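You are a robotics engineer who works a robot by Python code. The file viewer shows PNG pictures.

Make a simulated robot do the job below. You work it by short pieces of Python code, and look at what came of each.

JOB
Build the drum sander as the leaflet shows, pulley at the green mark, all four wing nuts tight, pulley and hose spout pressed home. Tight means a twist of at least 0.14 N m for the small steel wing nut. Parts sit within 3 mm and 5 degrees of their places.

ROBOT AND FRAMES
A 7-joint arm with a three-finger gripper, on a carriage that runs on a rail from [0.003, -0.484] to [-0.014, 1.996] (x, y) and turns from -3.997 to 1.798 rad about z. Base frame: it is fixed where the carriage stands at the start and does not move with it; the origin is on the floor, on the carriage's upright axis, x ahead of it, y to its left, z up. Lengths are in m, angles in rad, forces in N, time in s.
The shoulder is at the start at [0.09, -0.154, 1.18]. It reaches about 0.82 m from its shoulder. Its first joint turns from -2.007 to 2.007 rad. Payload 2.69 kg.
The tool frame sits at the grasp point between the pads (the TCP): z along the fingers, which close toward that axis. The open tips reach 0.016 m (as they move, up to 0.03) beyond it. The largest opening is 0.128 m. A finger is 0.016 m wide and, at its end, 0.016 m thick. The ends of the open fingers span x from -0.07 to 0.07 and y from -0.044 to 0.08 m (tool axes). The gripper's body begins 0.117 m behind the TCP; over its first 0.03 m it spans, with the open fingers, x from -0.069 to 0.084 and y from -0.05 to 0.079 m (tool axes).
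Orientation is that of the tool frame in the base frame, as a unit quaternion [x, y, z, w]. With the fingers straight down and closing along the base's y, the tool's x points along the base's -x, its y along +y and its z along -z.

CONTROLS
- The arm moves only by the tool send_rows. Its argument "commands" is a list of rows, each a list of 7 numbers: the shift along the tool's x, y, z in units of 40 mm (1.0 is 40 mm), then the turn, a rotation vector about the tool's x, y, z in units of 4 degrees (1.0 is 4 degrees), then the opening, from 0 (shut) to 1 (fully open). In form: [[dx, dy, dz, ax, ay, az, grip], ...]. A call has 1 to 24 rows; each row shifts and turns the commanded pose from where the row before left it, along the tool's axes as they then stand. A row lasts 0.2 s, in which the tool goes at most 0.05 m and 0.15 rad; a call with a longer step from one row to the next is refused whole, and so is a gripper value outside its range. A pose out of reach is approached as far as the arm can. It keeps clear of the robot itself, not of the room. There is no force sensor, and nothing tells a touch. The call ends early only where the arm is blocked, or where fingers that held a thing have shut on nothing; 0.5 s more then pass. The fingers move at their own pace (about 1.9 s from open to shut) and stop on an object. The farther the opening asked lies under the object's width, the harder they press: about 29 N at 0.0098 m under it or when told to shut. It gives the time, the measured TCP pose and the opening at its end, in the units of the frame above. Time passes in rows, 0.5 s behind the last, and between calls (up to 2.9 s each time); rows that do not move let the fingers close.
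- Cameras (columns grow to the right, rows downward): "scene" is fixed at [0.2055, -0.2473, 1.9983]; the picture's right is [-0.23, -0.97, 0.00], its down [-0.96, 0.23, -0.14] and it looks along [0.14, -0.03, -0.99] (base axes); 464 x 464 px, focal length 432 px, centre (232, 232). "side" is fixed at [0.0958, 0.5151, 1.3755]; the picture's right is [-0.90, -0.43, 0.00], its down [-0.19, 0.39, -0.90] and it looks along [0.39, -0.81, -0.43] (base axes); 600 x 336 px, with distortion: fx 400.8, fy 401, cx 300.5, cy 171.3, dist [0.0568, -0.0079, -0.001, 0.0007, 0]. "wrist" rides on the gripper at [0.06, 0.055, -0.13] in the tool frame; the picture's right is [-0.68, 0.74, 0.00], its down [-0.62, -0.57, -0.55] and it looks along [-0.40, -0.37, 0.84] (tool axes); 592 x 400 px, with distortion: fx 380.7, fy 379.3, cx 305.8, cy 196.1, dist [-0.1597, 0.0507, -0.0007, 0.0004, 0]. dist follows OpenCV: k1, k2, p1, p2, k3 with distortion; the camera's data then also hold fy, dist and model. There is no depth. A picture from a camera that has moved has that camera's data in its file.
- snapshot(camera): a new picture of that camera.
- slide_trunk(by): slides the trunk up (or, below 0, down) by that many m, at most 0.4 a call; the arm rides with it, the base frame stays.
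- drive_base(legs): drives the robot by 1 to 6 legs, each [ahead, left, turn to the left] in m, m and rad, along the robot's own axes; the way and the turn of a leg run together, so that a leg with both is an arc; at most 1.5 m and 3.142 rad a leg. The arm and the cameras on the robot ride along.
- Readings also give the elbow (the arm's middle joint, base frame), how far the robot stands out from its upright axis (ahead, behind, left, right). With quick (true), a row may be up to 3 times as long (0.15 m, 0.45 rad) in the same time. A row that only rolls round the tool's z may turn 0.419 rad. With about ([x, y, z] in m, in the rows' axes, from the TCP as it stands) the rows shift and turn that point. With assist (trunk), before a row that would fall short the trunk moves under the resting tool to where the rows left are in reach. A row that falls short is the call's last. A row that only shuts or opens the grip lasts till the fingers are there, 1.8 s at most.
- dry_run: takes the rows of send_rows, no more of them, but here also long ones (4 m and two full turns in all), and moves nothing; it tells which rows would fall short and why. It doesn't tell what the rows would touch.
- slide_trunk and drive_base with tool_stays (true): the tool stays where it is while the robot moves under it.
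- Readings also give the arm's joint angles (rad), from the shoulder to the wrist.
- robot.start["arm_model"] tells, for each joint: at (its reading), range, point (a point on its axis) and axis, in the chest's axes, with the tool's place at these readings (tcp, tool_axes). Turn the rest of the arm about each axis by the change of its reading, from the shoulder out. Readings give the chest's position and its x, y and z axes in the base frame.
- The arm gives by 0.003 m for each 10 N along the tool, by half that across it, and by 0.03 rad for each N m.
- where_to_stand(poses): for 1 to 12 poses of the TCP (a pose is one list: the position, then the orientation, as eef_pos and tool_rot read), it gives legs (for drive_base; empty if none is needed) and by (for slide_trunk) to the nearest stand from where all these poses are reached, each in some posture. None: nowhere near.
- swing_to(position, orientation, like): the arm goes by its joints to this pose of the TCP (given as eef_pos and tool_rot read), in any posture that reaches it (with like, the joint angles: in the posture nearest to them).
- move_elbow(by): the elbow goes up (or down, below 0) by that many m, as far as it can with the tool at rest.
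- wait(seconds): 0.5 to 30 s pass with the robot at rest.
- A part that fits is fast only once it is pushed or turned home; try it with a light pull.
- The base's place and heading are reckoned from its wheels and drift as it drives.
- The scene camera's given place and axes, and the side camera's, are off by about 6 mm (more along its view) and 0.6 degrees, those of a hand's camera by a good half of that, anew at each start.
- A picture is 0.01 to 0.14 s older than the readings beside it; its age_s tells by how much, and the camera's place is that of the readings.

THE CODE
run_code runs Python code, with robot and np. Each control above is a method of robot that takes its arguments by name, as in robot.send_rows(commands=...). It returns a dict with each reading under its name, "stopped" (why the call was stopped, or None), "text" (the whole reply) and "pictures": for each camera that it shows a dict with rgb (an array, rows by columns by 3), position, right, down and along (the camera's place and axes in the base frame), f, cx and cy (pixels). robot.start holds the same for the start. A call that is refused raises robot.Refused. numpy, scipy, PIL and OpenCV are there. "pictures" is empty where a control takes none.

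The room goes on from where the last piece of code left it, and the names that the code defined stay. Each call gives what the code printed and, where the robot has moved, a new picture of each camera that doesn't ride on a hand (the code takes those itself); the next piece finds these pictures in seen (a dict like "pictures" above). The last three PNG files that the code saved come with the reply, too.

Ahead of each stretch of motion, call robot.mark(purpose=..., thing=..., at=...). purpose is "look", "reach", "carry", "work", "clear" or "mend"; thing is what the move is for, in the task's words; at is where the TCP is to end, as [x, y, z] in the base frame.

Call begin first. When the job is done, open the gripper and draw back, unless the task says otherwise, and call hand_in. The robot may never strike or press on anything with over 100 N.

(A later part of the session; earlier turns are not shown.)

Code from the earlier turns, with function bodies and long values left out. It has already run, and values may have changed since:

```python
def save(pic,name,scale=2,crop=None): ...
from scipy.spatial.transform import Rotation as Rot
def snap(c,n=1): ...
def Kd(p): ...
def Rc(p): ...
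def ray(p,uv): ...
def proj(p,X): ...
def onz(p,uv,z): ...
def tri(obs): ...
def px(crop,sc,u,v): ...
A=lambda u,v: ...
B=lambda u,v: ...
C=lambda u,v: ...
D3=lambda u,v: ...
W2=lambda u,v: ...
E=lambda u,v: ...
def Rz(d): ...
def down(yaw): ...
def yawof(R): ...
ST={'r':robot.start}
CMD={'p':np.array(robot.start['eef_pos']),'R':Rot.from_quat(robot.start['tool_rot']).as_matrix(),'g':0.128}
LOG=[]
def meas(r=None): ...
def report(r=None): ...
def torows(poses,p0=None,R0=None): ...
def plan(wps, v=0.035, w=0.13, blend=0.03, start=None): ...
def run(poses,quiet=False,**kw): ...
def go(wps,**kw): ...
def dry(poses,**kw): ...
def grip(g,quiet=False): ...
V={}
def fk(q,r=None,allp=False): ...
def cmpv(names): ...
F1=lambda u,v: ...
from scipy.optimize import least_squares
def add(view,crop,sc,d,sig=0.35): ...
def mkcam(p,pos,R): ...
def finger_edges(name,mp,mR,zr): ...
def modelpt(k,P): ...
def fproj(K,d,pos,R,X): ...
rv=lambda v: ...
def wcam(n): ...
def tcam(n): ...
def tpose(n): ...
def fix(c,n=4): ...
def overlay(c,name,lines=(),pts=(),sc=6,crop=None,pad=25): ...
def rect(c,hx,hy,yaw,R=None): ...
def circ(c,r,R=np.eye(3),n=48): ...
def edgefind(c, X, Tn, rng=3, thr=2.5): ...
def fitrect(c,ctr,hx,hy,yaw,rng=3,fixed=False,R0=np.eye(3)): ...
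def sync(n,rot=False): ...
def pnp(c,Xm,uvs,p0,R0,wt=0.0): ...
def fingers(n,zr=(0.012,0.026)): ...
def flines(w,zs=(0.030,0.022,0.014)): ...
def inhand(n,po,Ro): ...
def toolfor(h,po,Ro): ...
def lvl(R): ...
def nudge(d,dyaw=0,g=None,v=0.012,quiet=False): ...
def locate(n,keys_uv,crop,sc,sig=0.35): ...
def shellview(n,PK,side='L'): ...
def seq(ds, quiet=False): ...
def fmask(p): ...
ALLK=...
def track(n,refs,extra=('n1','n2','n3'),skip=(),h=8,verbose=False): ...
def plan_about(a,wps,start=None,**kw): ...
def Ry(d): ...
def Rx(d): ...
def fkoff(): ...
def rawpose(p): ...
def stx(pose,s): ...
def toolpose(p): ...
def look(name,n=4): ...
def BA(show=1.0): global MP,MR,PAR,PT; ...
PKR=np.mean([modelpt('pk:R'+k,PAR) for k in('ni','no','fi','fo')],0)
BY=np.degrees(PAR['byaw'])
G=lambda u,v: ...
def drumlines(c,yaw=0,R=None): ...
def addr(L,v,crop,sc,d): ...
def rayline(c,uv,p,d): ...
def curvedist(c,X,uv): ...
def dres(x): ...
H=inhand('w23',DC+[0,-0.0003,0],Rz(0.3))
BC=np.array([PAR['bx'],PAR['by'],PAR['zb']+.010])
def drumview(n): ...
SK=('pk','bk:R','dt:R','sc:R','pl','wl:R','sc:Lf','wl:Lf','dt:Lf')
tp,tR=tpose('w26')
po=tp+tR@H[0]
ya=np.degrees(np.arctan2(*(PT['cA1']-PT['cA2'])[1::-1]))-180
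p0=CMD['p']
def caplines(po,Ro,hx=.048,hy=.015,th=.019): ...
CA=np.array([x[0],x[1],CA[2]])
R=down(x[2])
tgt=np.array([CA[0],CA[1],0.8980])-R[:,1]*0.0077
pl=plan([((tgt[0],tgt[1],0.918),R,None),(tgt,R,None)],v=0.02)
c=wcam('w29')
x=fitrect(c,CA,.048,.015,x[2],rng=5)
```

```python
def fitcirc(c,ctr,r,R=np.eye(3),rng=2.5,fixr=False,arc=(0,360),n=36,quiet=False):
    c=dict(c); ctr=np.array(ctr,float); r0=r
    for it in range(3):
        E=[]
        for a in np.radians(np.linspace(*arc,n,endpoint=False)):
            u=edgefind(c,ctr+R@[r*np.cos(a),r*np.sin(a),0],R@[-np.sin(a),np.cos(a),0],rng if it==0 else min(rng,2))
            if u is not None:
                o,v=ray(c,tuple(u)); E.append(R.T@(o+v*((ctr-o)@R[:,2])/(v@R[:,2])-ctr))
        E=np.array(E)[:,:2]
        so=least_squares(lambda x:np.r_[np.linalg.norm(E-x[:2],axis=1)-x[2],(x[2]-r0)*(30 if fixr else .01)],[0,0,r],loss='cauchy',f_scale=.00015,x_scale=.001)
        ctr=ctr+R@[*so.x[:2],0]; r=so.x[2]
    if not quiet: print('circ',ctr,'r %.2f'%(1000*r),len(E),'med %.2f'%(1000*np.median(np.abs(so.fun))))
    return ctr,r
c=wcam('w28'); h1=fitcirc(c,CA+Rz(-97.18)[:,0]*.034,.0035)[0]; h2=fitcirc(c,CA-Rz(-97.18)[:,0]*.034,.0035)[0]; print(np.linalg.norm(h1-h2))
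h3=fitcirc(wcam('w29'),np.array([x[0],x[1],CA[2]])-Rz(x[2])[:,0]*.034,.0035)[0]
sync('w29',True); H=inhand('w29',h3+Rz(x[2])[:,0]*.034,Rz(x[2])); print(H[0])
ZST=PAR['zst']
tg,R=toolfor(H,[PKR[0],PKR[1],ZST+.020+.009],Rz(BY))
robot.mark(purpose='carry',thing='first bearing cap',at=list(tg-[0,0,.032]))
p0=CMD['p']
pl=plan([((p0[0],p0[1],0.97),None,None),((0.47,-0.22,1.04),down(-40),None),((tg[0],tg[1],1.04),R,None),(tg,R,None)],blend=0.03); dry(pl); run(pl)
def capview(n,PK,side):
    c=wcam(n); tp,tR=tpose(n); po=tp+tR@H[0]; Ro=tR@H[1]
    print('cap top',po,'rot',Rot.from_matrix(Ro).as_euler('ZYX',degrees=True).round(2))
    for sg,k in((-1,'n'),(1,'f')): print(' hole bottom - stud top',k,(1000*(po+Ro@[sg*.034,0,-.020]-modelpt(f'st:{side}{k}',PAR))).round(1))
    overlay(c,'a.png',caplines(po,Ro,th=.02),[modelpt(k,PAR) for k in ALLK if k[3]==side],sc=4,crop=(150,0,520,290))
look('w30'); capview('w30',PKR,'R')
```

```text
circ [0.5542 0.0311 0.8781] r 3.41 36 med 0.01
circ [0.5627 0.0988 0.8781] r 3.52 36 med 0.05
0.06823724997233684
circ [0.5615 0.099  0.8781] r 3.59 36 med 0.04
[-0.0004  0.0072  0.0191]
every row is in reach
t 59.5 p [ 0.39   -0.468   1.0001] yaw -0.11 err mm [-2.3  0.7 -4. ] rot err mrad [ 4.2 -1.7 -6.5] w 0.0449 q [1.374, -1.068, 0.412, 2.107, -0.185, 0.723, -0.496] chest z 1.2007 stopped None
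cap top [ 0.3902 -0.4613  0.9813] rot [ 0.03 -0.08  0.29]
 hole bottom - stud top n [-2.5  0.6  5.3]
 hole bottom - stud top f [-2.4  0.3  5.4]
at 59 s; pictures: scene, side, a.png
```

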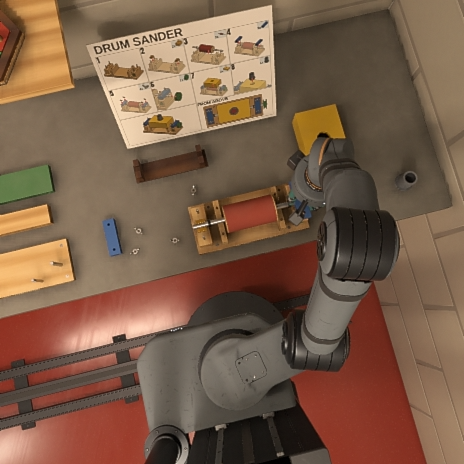

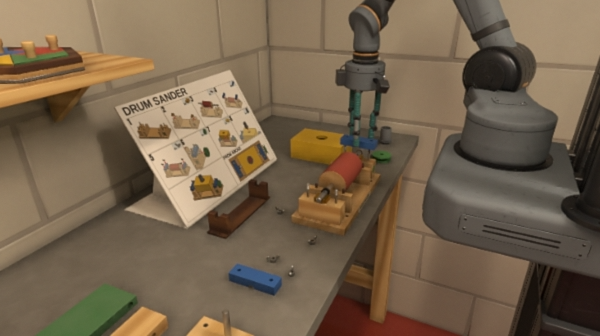

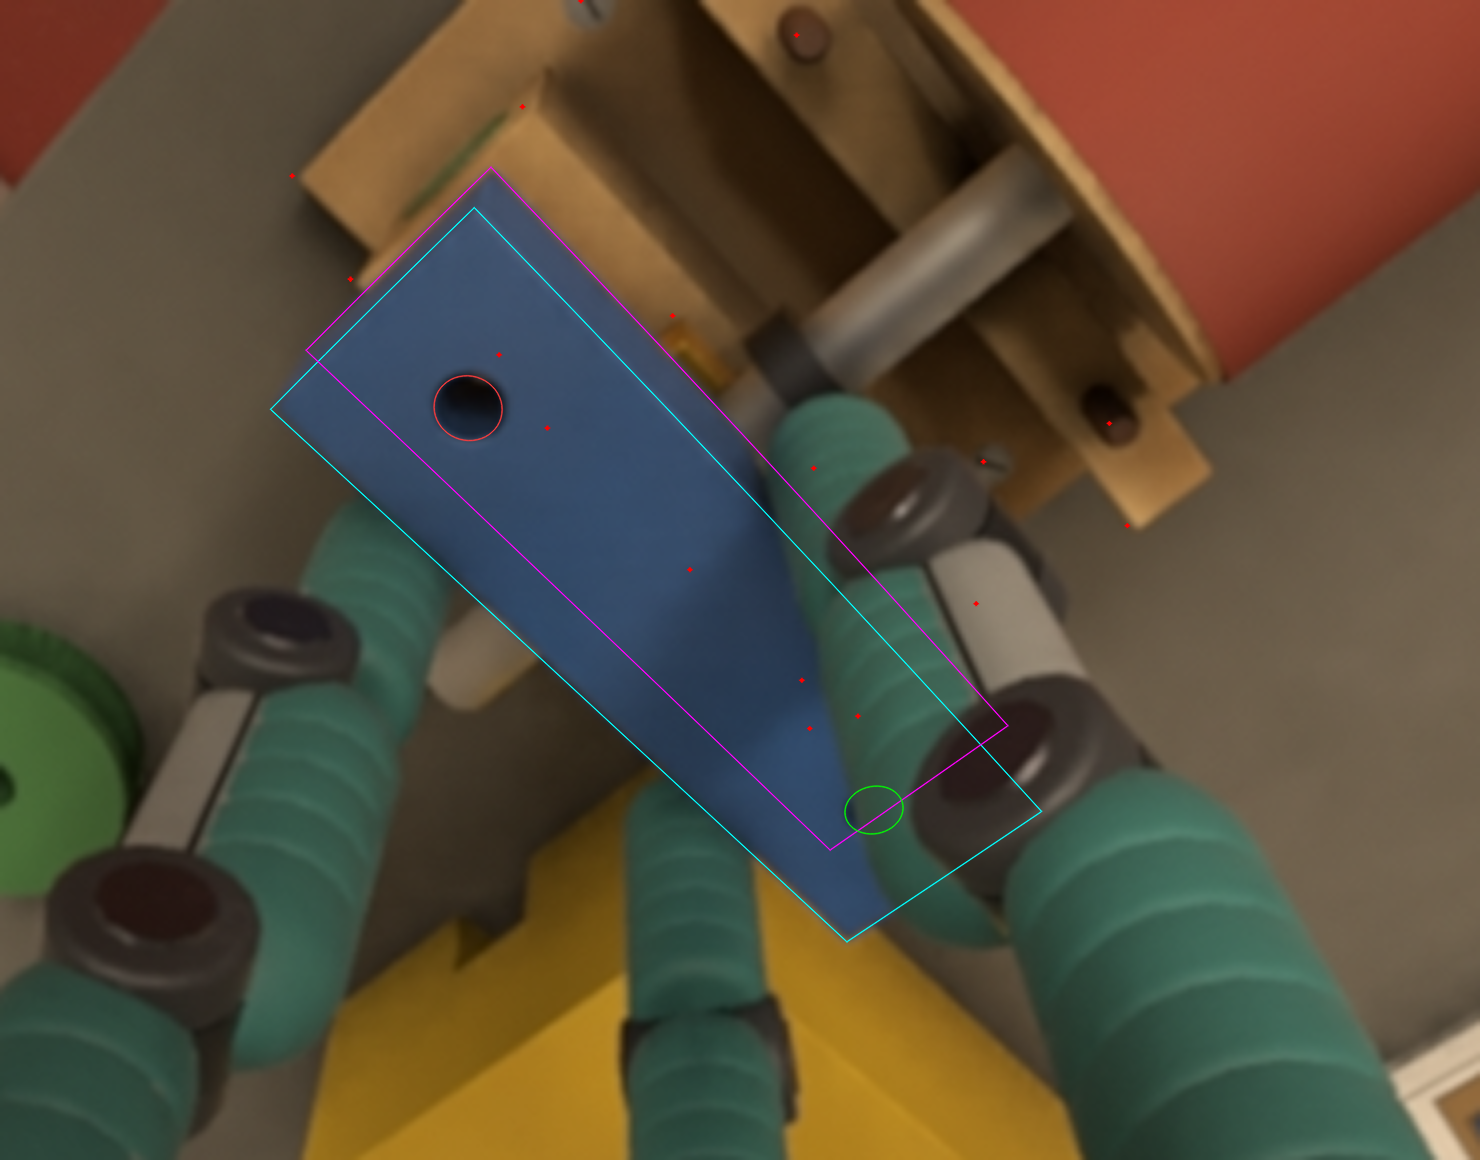

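```python
save(V['w30'],'a.png',8,(215,0,375,110)); save(V['w30'],'b.png',10,(375,80,465,145)); save(V['w30'],'c.png',2)
```

```text
at 59 s; pictures: a.png, b.png, c.png
```

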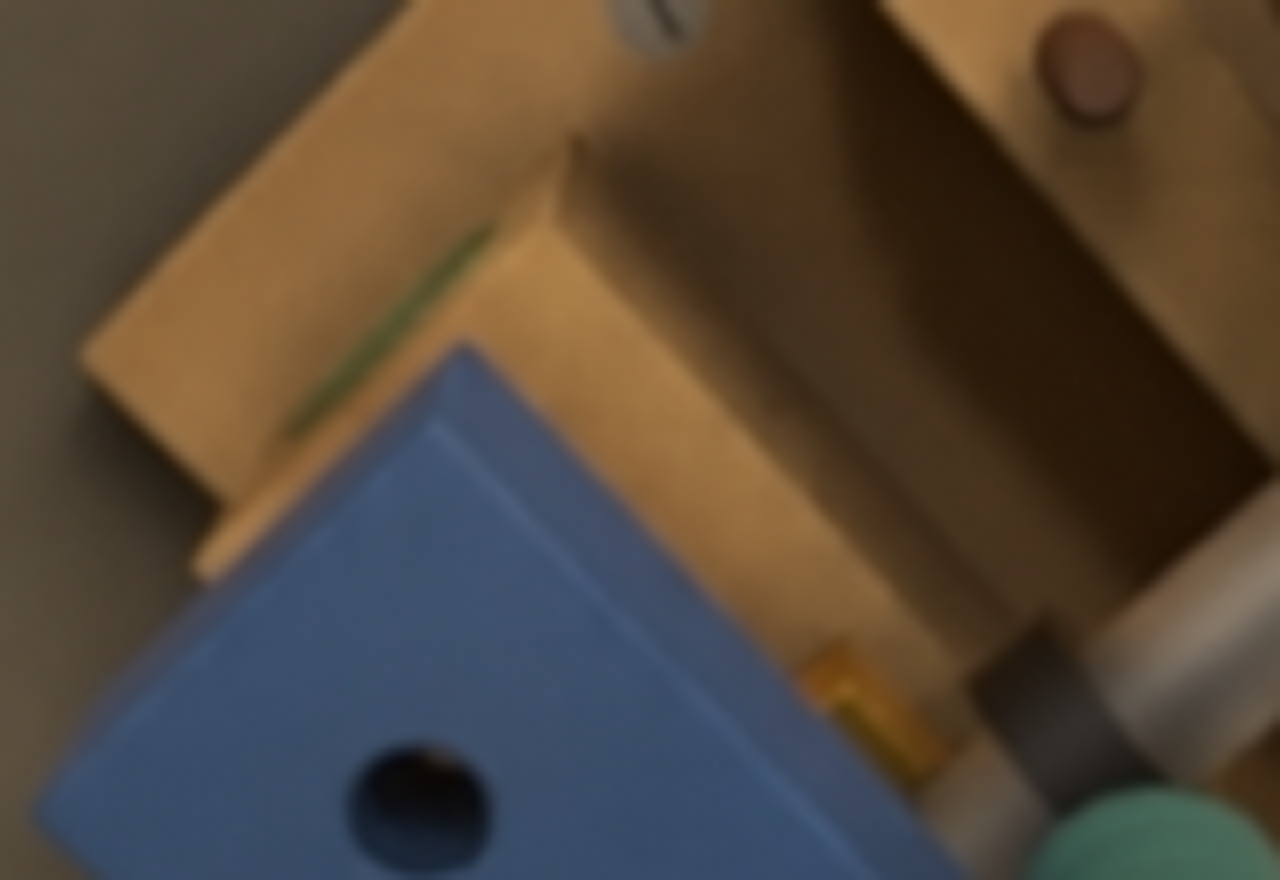

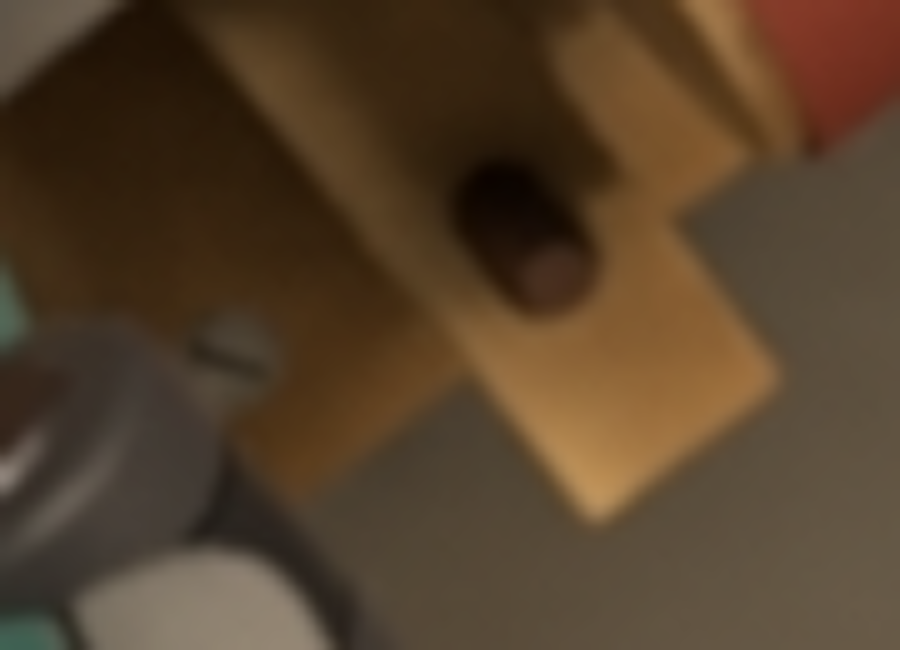

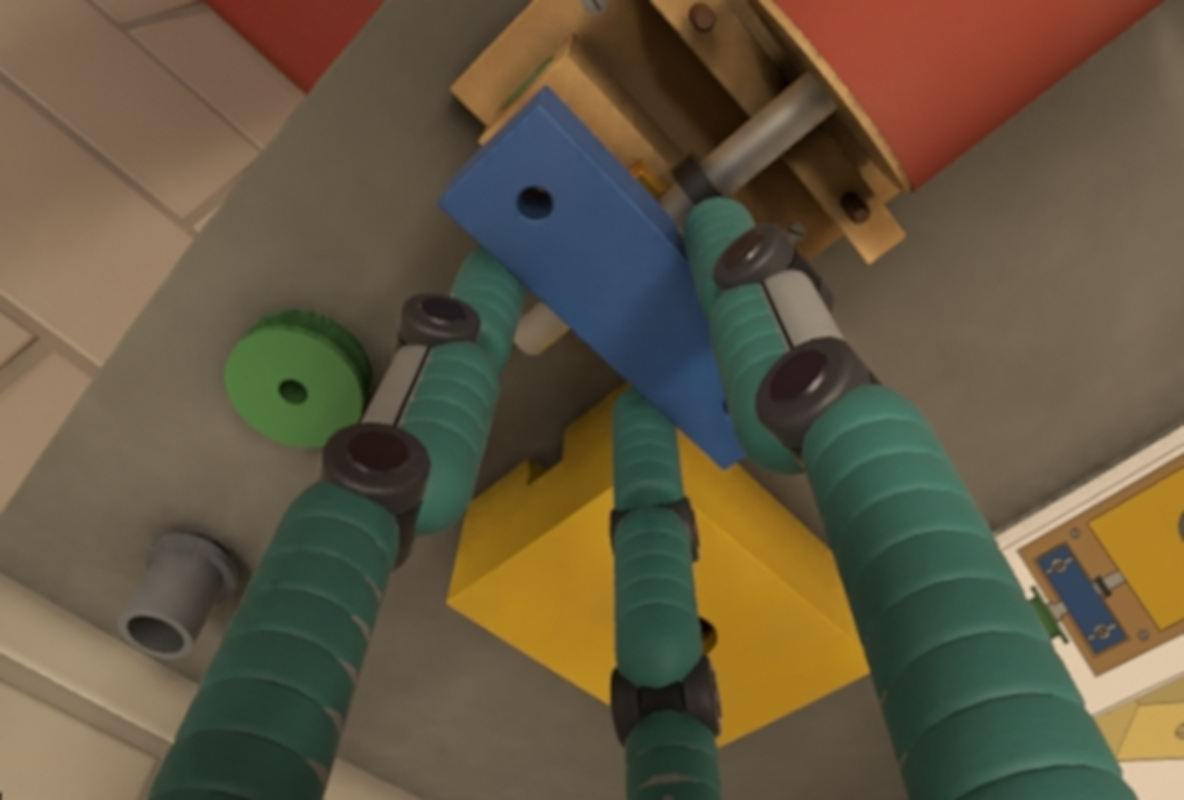

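```python
add('w30',(215,0),8,{'pl:Rn':(78,357),'bk:Rno':(189,569),'bk:Rni':(551,214),'dt:Rn':(1092,70),'sc:Rn':(659,10)},0.35)
add('w30',(375,80),10,{'sc:Rf':(228,358),'dt:Rf':(551,272),'wl:Rfo':(596,533)},0.35)
add('w30',(0,0),2,{'pul':(292.5,391),'spt':(156,633),'h3':(446,602)},0.45)
add('w24',(0,0),3,{'bk:Lni':(238,121),'sc:Ln':(407,123),'dt:Ln':(445,220),'wl:Lno':(356,264),'st:Rn':(1279,1021)},0.45)
import inspect,types
def patch(f,old,new):
    def rep(co): return co.replace(co_consts=tuple(rep(c) if isinstance(c,types.CodeType) else (new if isinstance(c,float) and c==old else c) for c in co.co_consts))
    f.__code__=rep(f.__code__)
patch(BA,.0004,.0008); patch(locate,.0004,.0008); patch(track,.0005,.0009)
BA()
PKR=np.mean([modelpt('pk:R'+k,PAR) for k in('ni','no','fi','fo')],0);PKL=np.mean([modelpt('pk:L'+k,PAR) for k in('ni','no','fi','fo')],0);BY=np.degrees(PAR['byaw'])
def capinhand(n,z=0.0185):
    c=tcam(n); Rf=np.diag([-1.,1,-1]); c2=mkcam(c,Rf@MP,Rf@MR)   # tool frame turned upright
    x=fitrect(c2,(0.0004,0.0074,-z),.048,.015,0,rng=4); h=fitcirc(c2,np.array([x[0],x[1],-z])-Rz(x[2])[:,0]*.034,.0035)[0]
    return Rf@(h+Rz(x[2]/2)[:,0]*.034),Rf@Rz(x[2]/2)
H=capinhand('w29'); H=capinhand('w30'); print(H[0]); capview('w30',PKR,'R')
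```

```text
cost 172.77742189739516 697 187
[[-2.6  0.6  5.2  0.1  0.3 -1.9]
 [-0.   2.9  0.7  9.   0.5 -1.2]
 [ 1.9  0.1 -3.2  0.3 -2.7  0.2]] stands [-0.1 -0.3  1.1]
mount sd [0.19 0.18 0.74 0.96 0.91 0.94]
w0 [-0.1  0.1  0.1  0.5 -0.5  0.3]
w1 [ 0.1 -0.   0.  -0.3  0.2 -0.6]
w12 [ 0.2  0.   0.2  0.  -0.1  0. ]
w17 [ 0.3 -1.2 -0.4  1.9 -0.2 -0.1]
w18 [-0.2  1.3 -1.6  0.3  2.   1.5]
w2 [ 0.3 -0.1  0.6  0.1  0.8  0.5]
w22 [ 0.1 -0.1 -0.  -0.3 -0.3  0.1]
w24 [ 0.6  0.4  1.3 -1.2 -0.  -0.7]
w30 [-0.9 -0.3 -0.8 -1.4  0.4 -0. ]
w6 [-0.5  0.   0.2  1.   0.1  0.1]
bx=391.8(0.5) by=-336.2(0.5) byaw=5.1(1.2) L=125.0(0.2) s=33.9(0.1) zb=921.8(0.8) pkx=15.5(0.1) pky=12.2(0.1) zpb=916.7(1.1) zst=956.2(0.8) zpl=876.2(0.8) plx=65.0(0.2) ply=150.0(0.3) zt=858.8(0.9) bkx=49.8(0.1) bky=16.9(0.1) dx=34.1(0.1) dy=76.0(0.2) zd=932.2(0.8) wx=54.9(0.1) wyo=83.0(0.2) zw=921.7(0.8) scx=51.9(0.1) scy=97.1(0.2) fr=7.7(0.0) rho0=8.2(0.1) tip0=16.0(0.5) tip1=30.3(0.6)
  res w2 pb:Lni [-0.86 -1.51]
  res w2 sb:Lf [ 0.07 -1.15]
  res w2 pl:Lf [0.99 0.18]
  res w0 pk:Rni [-0.34 -1.11]
  res w0 pk:Rno [-1.32 -0.45]
  res w6 bk:Lni [-0.81  0.95]
  res w6 wl:Lfo [ 1.07 -0.04]
  res w6 dt:Rn [-1.3   0.59]
  res w6 dt:Rf [-0.4   0.92]
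  res w24 st:Rn [-0.03  1.1 ]
rect [0.0004 0.0073 0.1223 0.0478 0.0149] n 54 med mm 0.07
circ [-0.0337  0.0072 -0.0185] r 3.59 36 med 0.04
rect [ 0.0004  0.0075 -0.0584  0.048   0.0149] n 47 med mm 0.15
circ [-0.0337  0.0074 -0.0185] r 3.58 36 med 0.08
[-0.0003  0.0074  0.0185]
cap top [ 0.3889 -0.4613  0.9811] rot [-0.1  -0.07 -0.03]
 hole bottom - stud top n [-3.6  0.2  4.8]
 hole bottom - stud top f [-3.5 -0.3  4.9]
at 59 s; pictures: a.png
```

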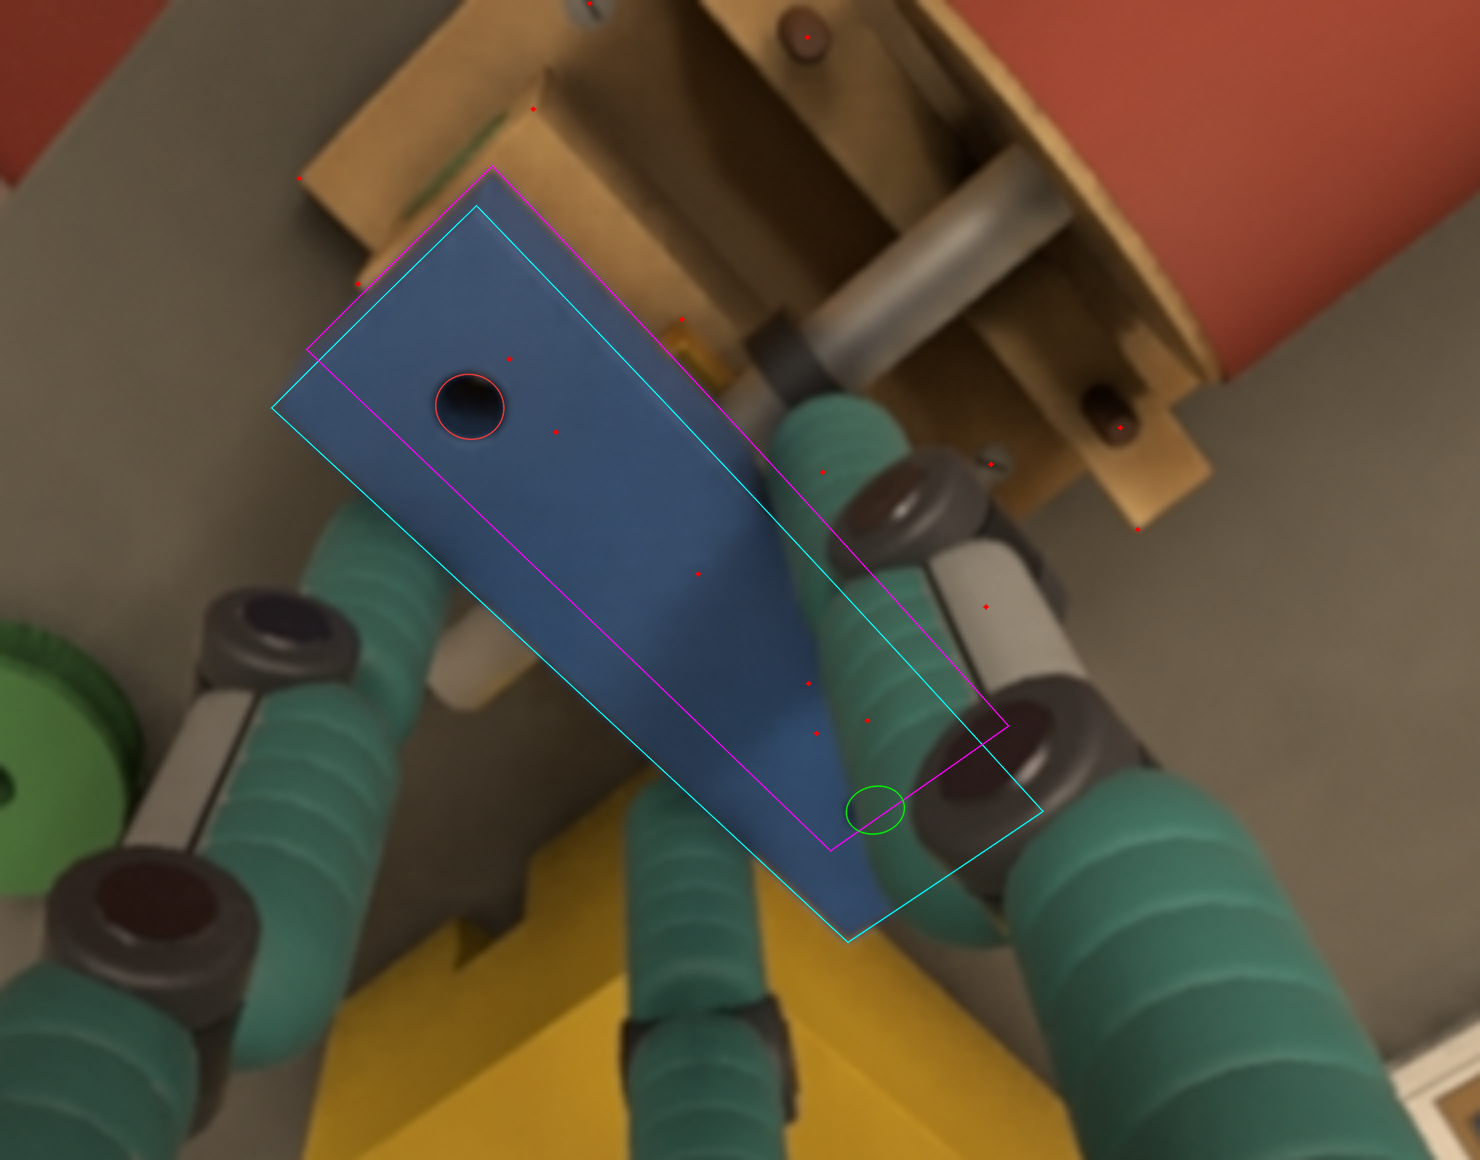

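```python
sync('w30',True); seq([(2.5,0,-1.0,0.2),(0.9,0,-1.6,0.1)])
SKR=('pk','st','bk:Rf','pl:Rf','bk:Rno')
look('w31'); track('w31',['w30'],extra=('pul','spt','h3'),skip=SKR); capview('w31',PKR,'R')
import os; os.remove('a.png')
```

```text
t 60.0 p [ 0.3939 -0.4687  0.9988] yaw 0.57 err mm [ 2.  -0.   1.8] rot err mrad [0.5 1.3 6. ] w 0.0449 q [1.365, -1.063, 0.422, 2.093, -0.187, 0.726, -0.503] chest z 1.2007 stopped None
track w31 4 pts, corr [-1.5  0.2 -0.4  0.2 -0.2 -4.1] med px 0.07 tcp [ 0.3921 -0.4686  0.9989] rot [ 0.4 -0.7] yaw 0.30
cap top [ 0.3925 -0.4612  0.9804] rot [ 0.27 -0.04  0.02]
 hole bottom - stud top n [-0.   0.   4.2]
 hole bottom - stud top f [0.1 0.  4.2]
at 60 s; pictures: scene, side
```

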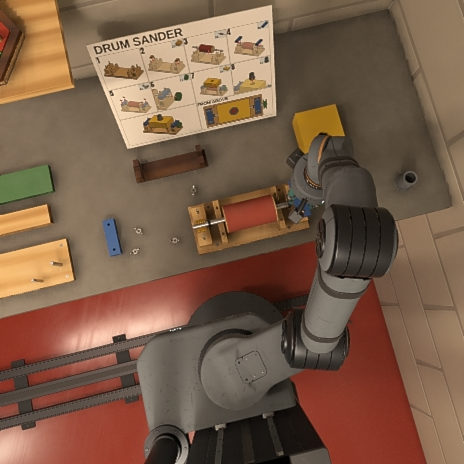

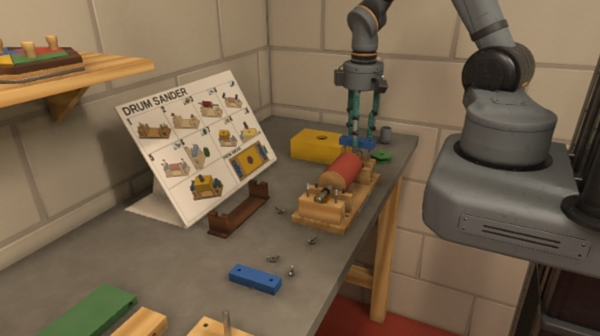

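```python
sync('w31',True); seq([(0,0,-2),(0,0,-2),(0,0,-2),(0,0,-2.5)])
look('w32'); track('w32',['w30'],extra=('pul','spt','h3'),skip=SKR); capview('w32',PKR,'R')
```

```text
t 61.1 p [ 0.3949 -0.4692  0.9897] yaw 0.46 err mm [ 2.8 -0.6 -0.7] rot err mrad [-0.4 -1.3  2.8] w 0.0449 q [1.368, -1.065, 0.447, 2.1, -0.176, 0.688, -0.494] chest z 1.2007 stopped None
track w32 4 pts, corr [-1.2 -0.   0.4  0.  -0.3 -1.1] med px 0.09 tcp [ 0.3928 -0.4691  0.991 ] rot [ 0.6 -2.6] yaw 0.46
cap top [ 0.3931 -0.4617  0.9725] rot [ 0.43 -0.15  0.03]
 hole bottom - stud top n [ 0.6 -0.5 -3.8]
 hole bottom - stud top f [ 0.8 -0.4 -3.6]
at 61 s; pictures: scene, side, a.png
```

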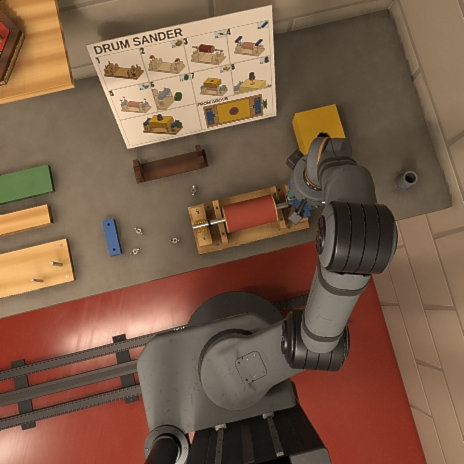

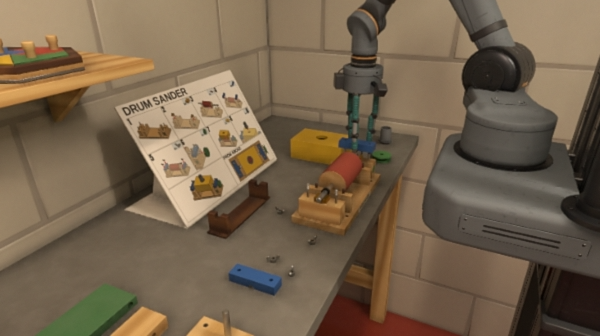

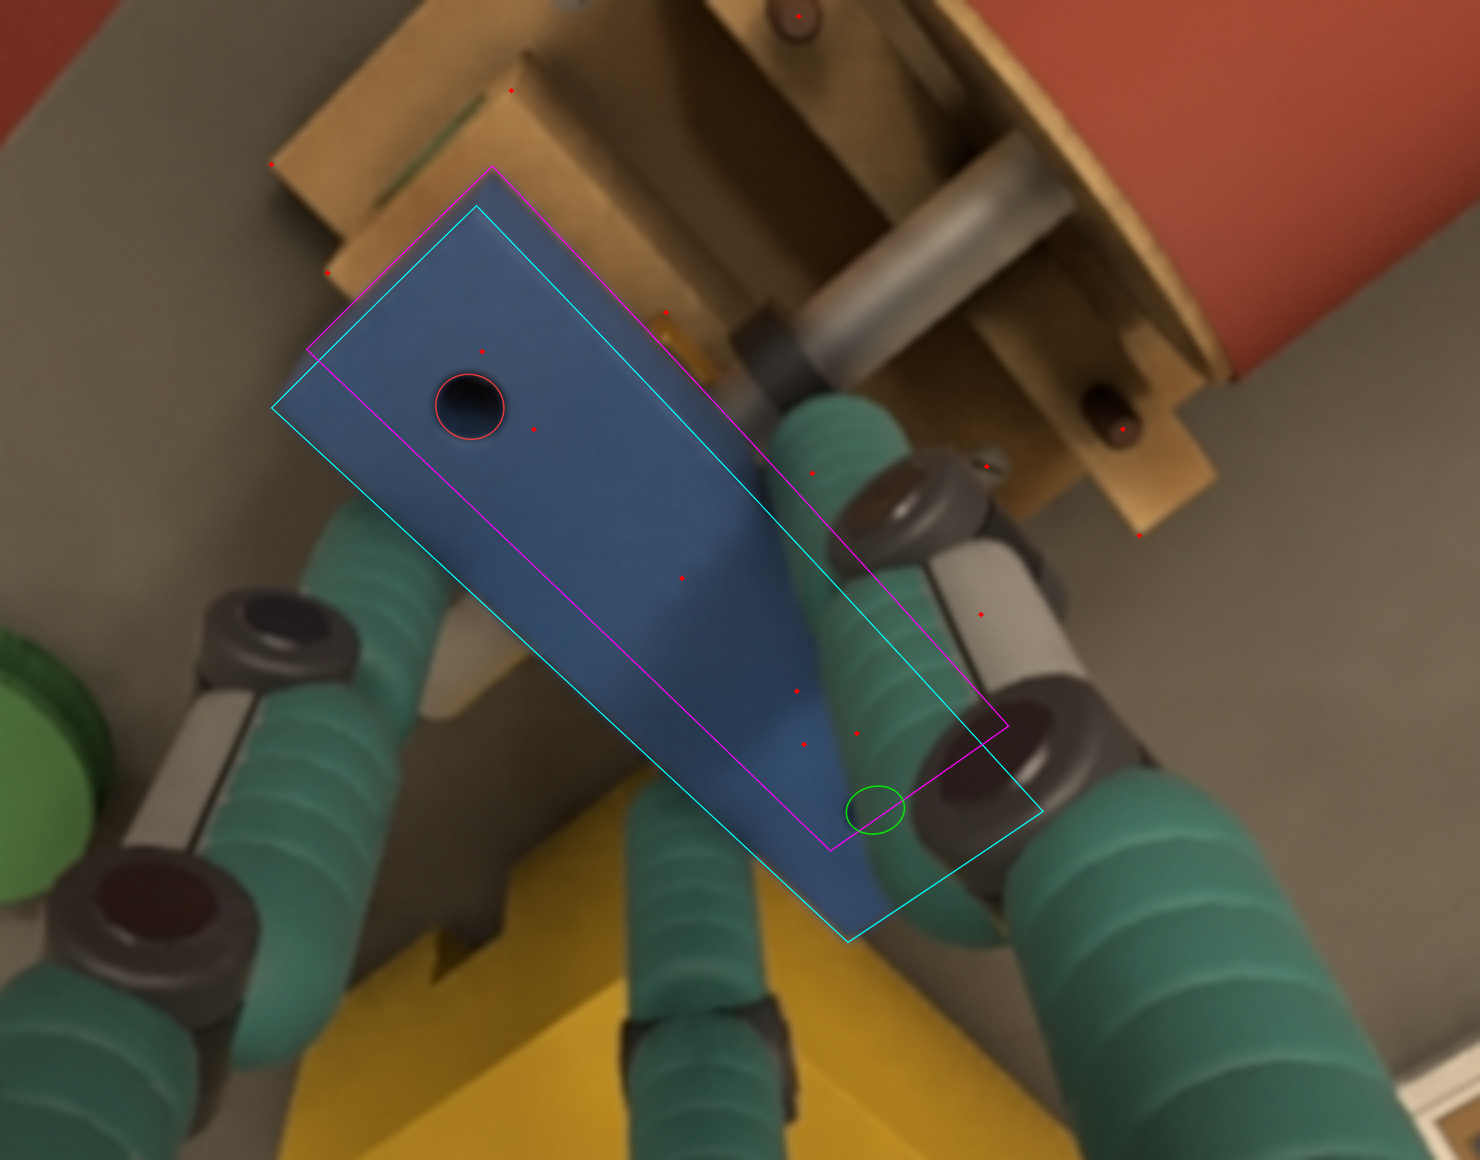

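```python
z0=meas()[0][2]; seq([(-0.5,0.4,-2.5),(0,0,-3.5)])
if z0-meas()[0][2]>0.004:
    seq([(0,0,-4.5),(0,0,-4.5),(0,0,-2.5)])
    look('w33'); track('w33',['w32'],extra=('pul','spt','h3'),skip=SKR); capview('w33',PKR,'R')
    if tpose('w33')[0][2]<0.976:
        robot.mark(purpose='clear',thing='first bearing cap',at=list(CMD['p']+[0,0,.04]))
        grip(0.054); look('w34'); track('w34',['w33'],extra=('pul','spt','h3'),skip=SKR+('bk',))
        overlay(wcam('w34'),'a.png',caplines(np.array([PKR[0],PKR[1],PAR['zb']+.030]),Rz(BY),th=.02)+[circ(modelpt('st:Rn',PAR),.003)],sc=5)
```

```text
t 61.9 p [ 0.3922 -0.4679  0.9845] yaw 0.57 err mm [0.6 0.3 0.1] rot err mrad [-0.4 -1.3  4.8] w 0.0449 q [1.372, -1.068, 0.463, 2.108, -0.168, 0.658, -0.485] chest z 1.2007 stopped None
t 63.0 p [ 0.394  -0.4677  0.9733] yaw 0.46 err mm [2.4 0.5 0.4] rot err mrad [ 1.6 -1.3  2.8] w 0.0449 q [1.374, -1.072, 0.496, 2.115, -0.154, 0.614, -0.473] chest z 1.2007 stopped None
track w33 4 pts, corr [-1.  -0.1 -0.9  0.2  0.4 -0.3] med px 0.09 tcp [ 0.3926 -0.4684  0.9721] rot [ 2.2 -1.5] yaw 0.48
cap top [ 0.393  -0.461   0.9536] rot [ 0.45 -0.09  0.12]
 hole bottom - stud top n [  0.5   0.2 -22.6]
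 hole bottom - stud top f [  0.6   0.4 -22.5]
t 63.5 p [ 0.394  -0.4677  0.9733] yaw 0.46 err mm [2.4 0.5 0.4] rot err mrad [ 1.6 -1.3  2.8] w 0.0535 q [1.374, -1.072, 0.496, 2.115, -0.154, 0.613, -0.471] chest z 1.2007 stopped None
track w34 3 pts, corr [-1.1 -0.2 -0.8  0.3  0.1 -0.2] med px 0.02 tcp [ 0.3926 -0.4684  0.9722] rot [ 2.  -2.2] yaw 0.46
a.png crop (192, 14, 433, 257) sc 4
at 64 s; pictures: scene, side, a.png
```

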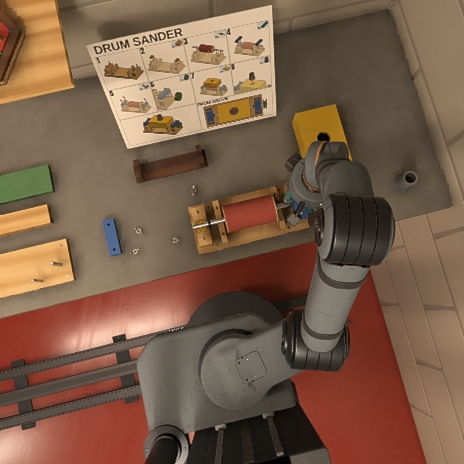

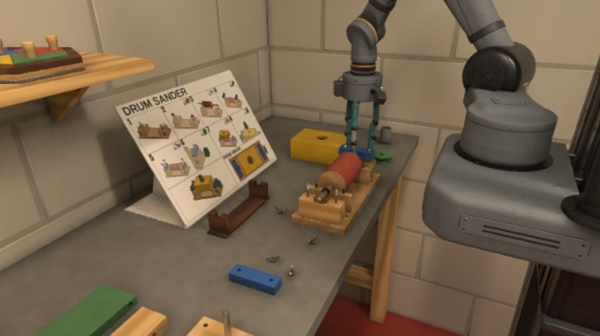

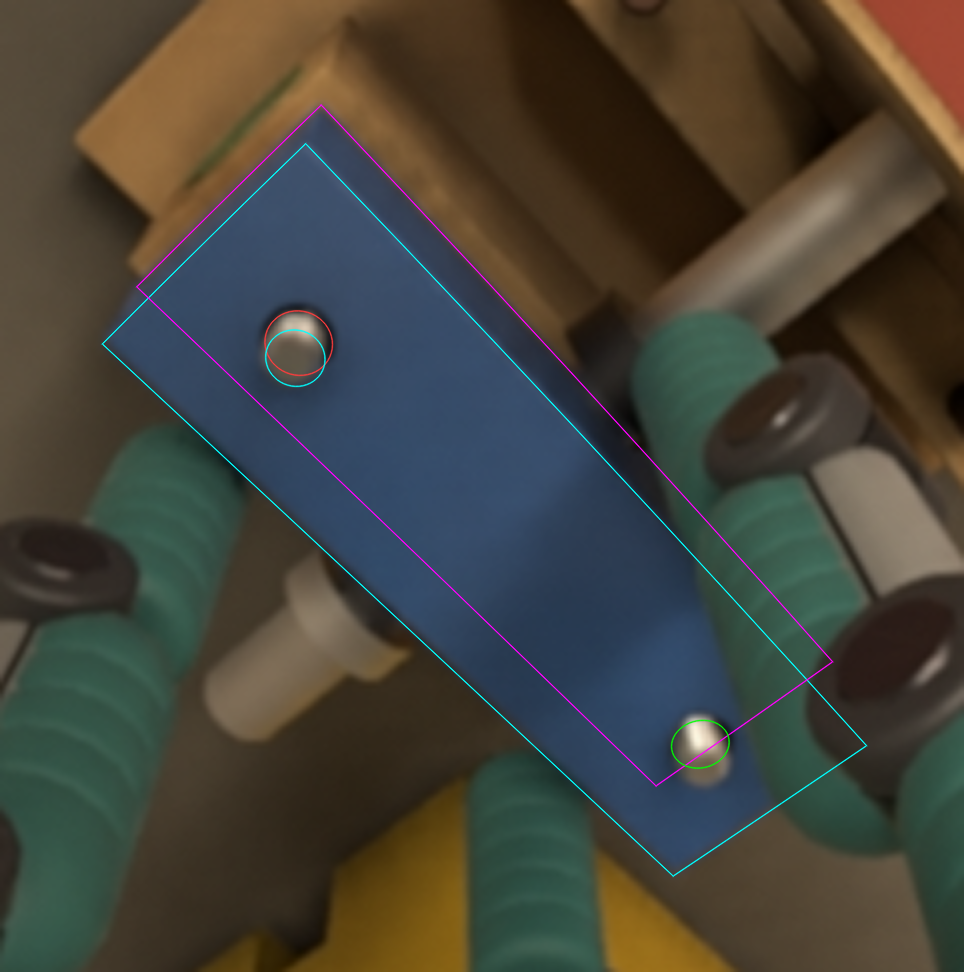

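```python
for z in(.9518,.9508,.9498): fitrect(wcam('w34'),(PKR[0],PKR[1],z),.048,.015,BY)
print(PKR)
sync('w34',True); CB=(PT['cB1']+PT['cB2'])/2; R=down(1.2); tgt=np.array([CB[0],CB[1],0.8985])-R[:,1]*0.0077
robot.mark(purpose='reach',thing='second bearing cap',at=list(tgt))
p0=CMD['p']
pl=plan([((p0[0],p0[1],1.025),None,None),((0.41,-0.15,1.025),None,0.058),((tgt[0],tgt[1],0.985),R,None),((tgt[0],tgt[1],0.935),R,None)],blend=0.025,v=0.04); dry(pl); run(pl)
p=look('w35'); c=wcam('w35')
x=fitrect(c,CB,.048,.015,1.2,rng=5)
overlay(c,'a.png',caplines(np.array([x[0],x[1],CB[2]]),Rz(x[2]),x[3],x[4]),sc=2,crop=(0,0,592,400))
```

```text
rect [ 0.3922 -0.4609  0.3071  0.0479  0.0149] n 45 med mm 0.05
rect [ 0.3926 -0.4612  0.3078  0.0482  0.015 ] n 45 med mm 0.05
rect [ 0.393  -0.4615  0.2976  0.0485  0.0151] n 51 med mm 0.06
[ 0.3925 -0.4612  0.9218]
every row is in reach
t 67.4 p [0.4276 0.0205 0.9348] yaw 0.92 err mm [ 2.7  1.2 -0.2] rot err mrad [-2.  -0.  -4.9] w 0.0562 q [0.475, -1.422, 0.754, 1.775, -0.187, 0.716, 0.749] chest z 1.1994 stopped None
rect [0.4242 0.0273 0.8475 0.0478 0.0149] n 60 med mm 0.05
at 67 s; pictures: scene, side, a.png
```

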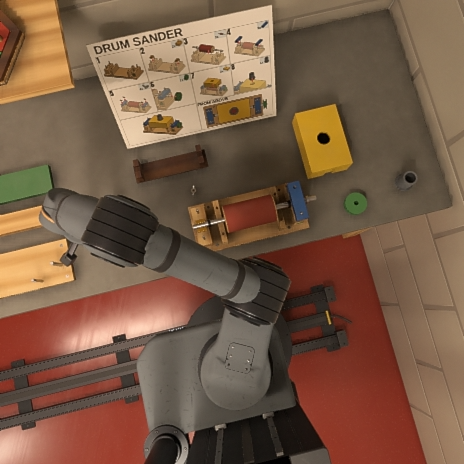

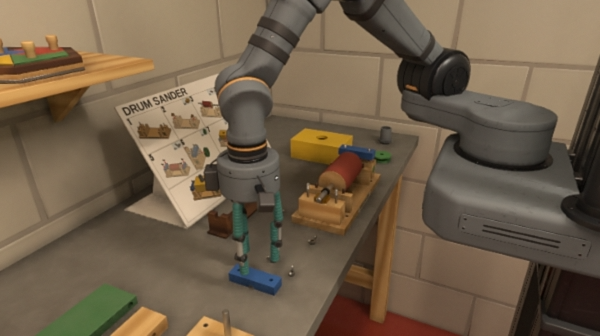

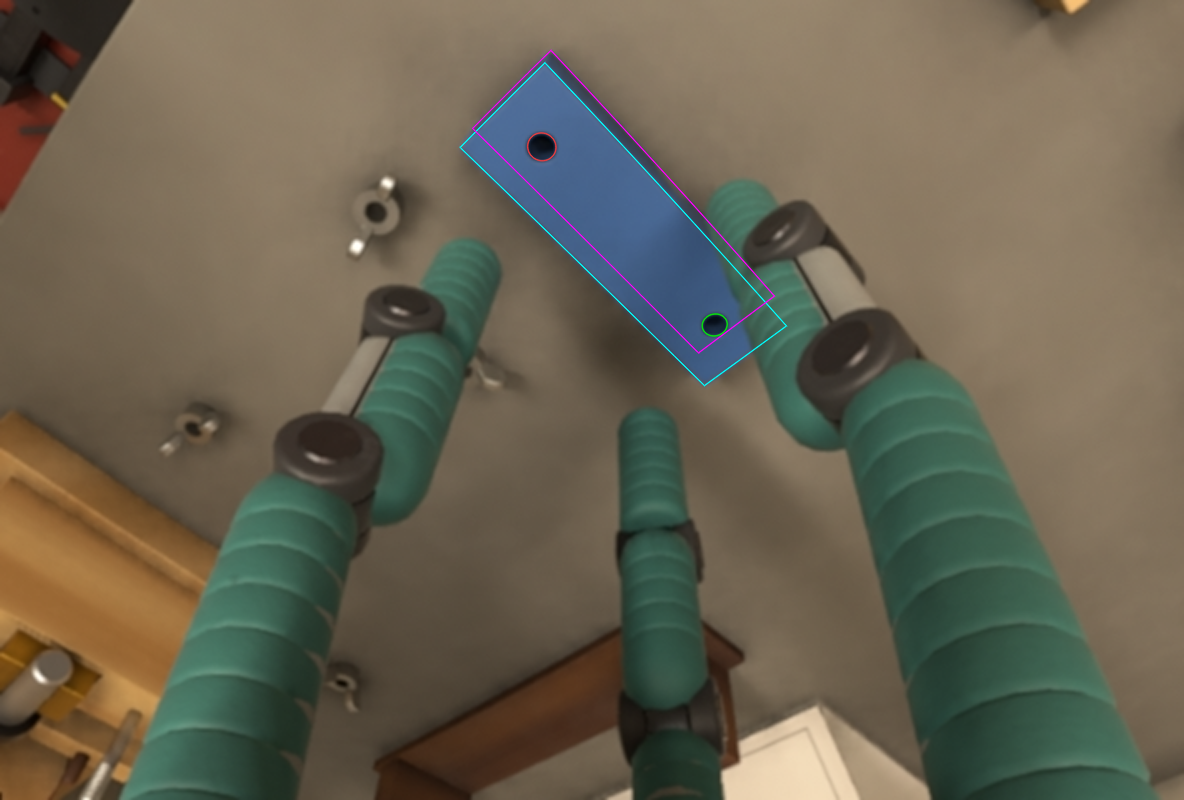

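```python
sync('w35'); CMD['R']=rv([-.001,0,-.0022])@CMD['R']; NROT=len(LOG)
CB=np.array([x[0],x[1],CB[2]]); R=down(x[2]); tgt=np.array([CB[0],CB[1],0.8978])-R[:,1]*0.0076
robot.mark(purpose='reach',thing='second bearing cap',at=list(tgt))
pl=plan([((tgt[0],tgt[1],0.918),R,None),(tgt,R,None)],v=0.02); run(pl+[(tgt,R,0.056),(tgt,R,0.036)])
p=look('w36'); c=wcam('w36'); zc=tpose('w36')[0][2]-CB[2]; print(zc)
H=capinhand('w36',zc); print(H[0])
if abs(ST['r']['gripper_width']-.045)<.002:
    sync('w36'); tg,R=toolfor(H,[PKL[0],PKL[1],ZST+.020+.008],Rz(BY))
    robot.mark(purpose='carry',thing='second bearing cap',at=list(tg-[0,0,.032]))
    p0=CMD['p']
    pl=plan([((p0[0],p0[1],0.95),None,None),((0.40,-0.10,1.025),R,None),((tg[0],tg[1],1.025),R,None),(tg,R,None)],blend=0.03); run(pl)
    look('w37'); capview('w37',PKL,'L'); save(V['w36'],'b.png',2)
```

```text
t 69.4 p [0.4254 0.0192 0.8983] yaw 0.92 err mm [ 1.1 -0.5  0.5] rot err mrad [0.  0.  1.2] w 0.0448 q [0.485, -1.436, 0.853, 1.77, -0.155, 0.602, 0.782] chest z 1.1993 stopped None
0.018717165490767296
rect [0.0004 0.0075 0.0877 0.048  0.015 ] n 54 med mm 0.05
circ [-0.0337  0.0074 -0.0187] r 3.57 36 med 0.04
[-0.0003  0.0074  0.0187]
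t 72.3 p [ 0.3924 -0.2215  1.004 ] yaw 0.34 err mm [ 1.5 -2.8  1.3] rot err mrad [-2.  -4.   1.7] w 0.0448 q [0.981, -1.478, 0.309, 2.272, -0.175, 0.648, 0.332] chest z 1.1987 stopped None
cap top [ 0.392  -0.2134  0.985 ] rot [ 0.32 -0.21 -0.11]
 hole bottom - stud top n [ 0.8 -2.2  8.7]
 hole bottom - stud top f [ 0.9 -2.2  8.9]
at 72 s; pictures: scene, side, a.png, b.png
```

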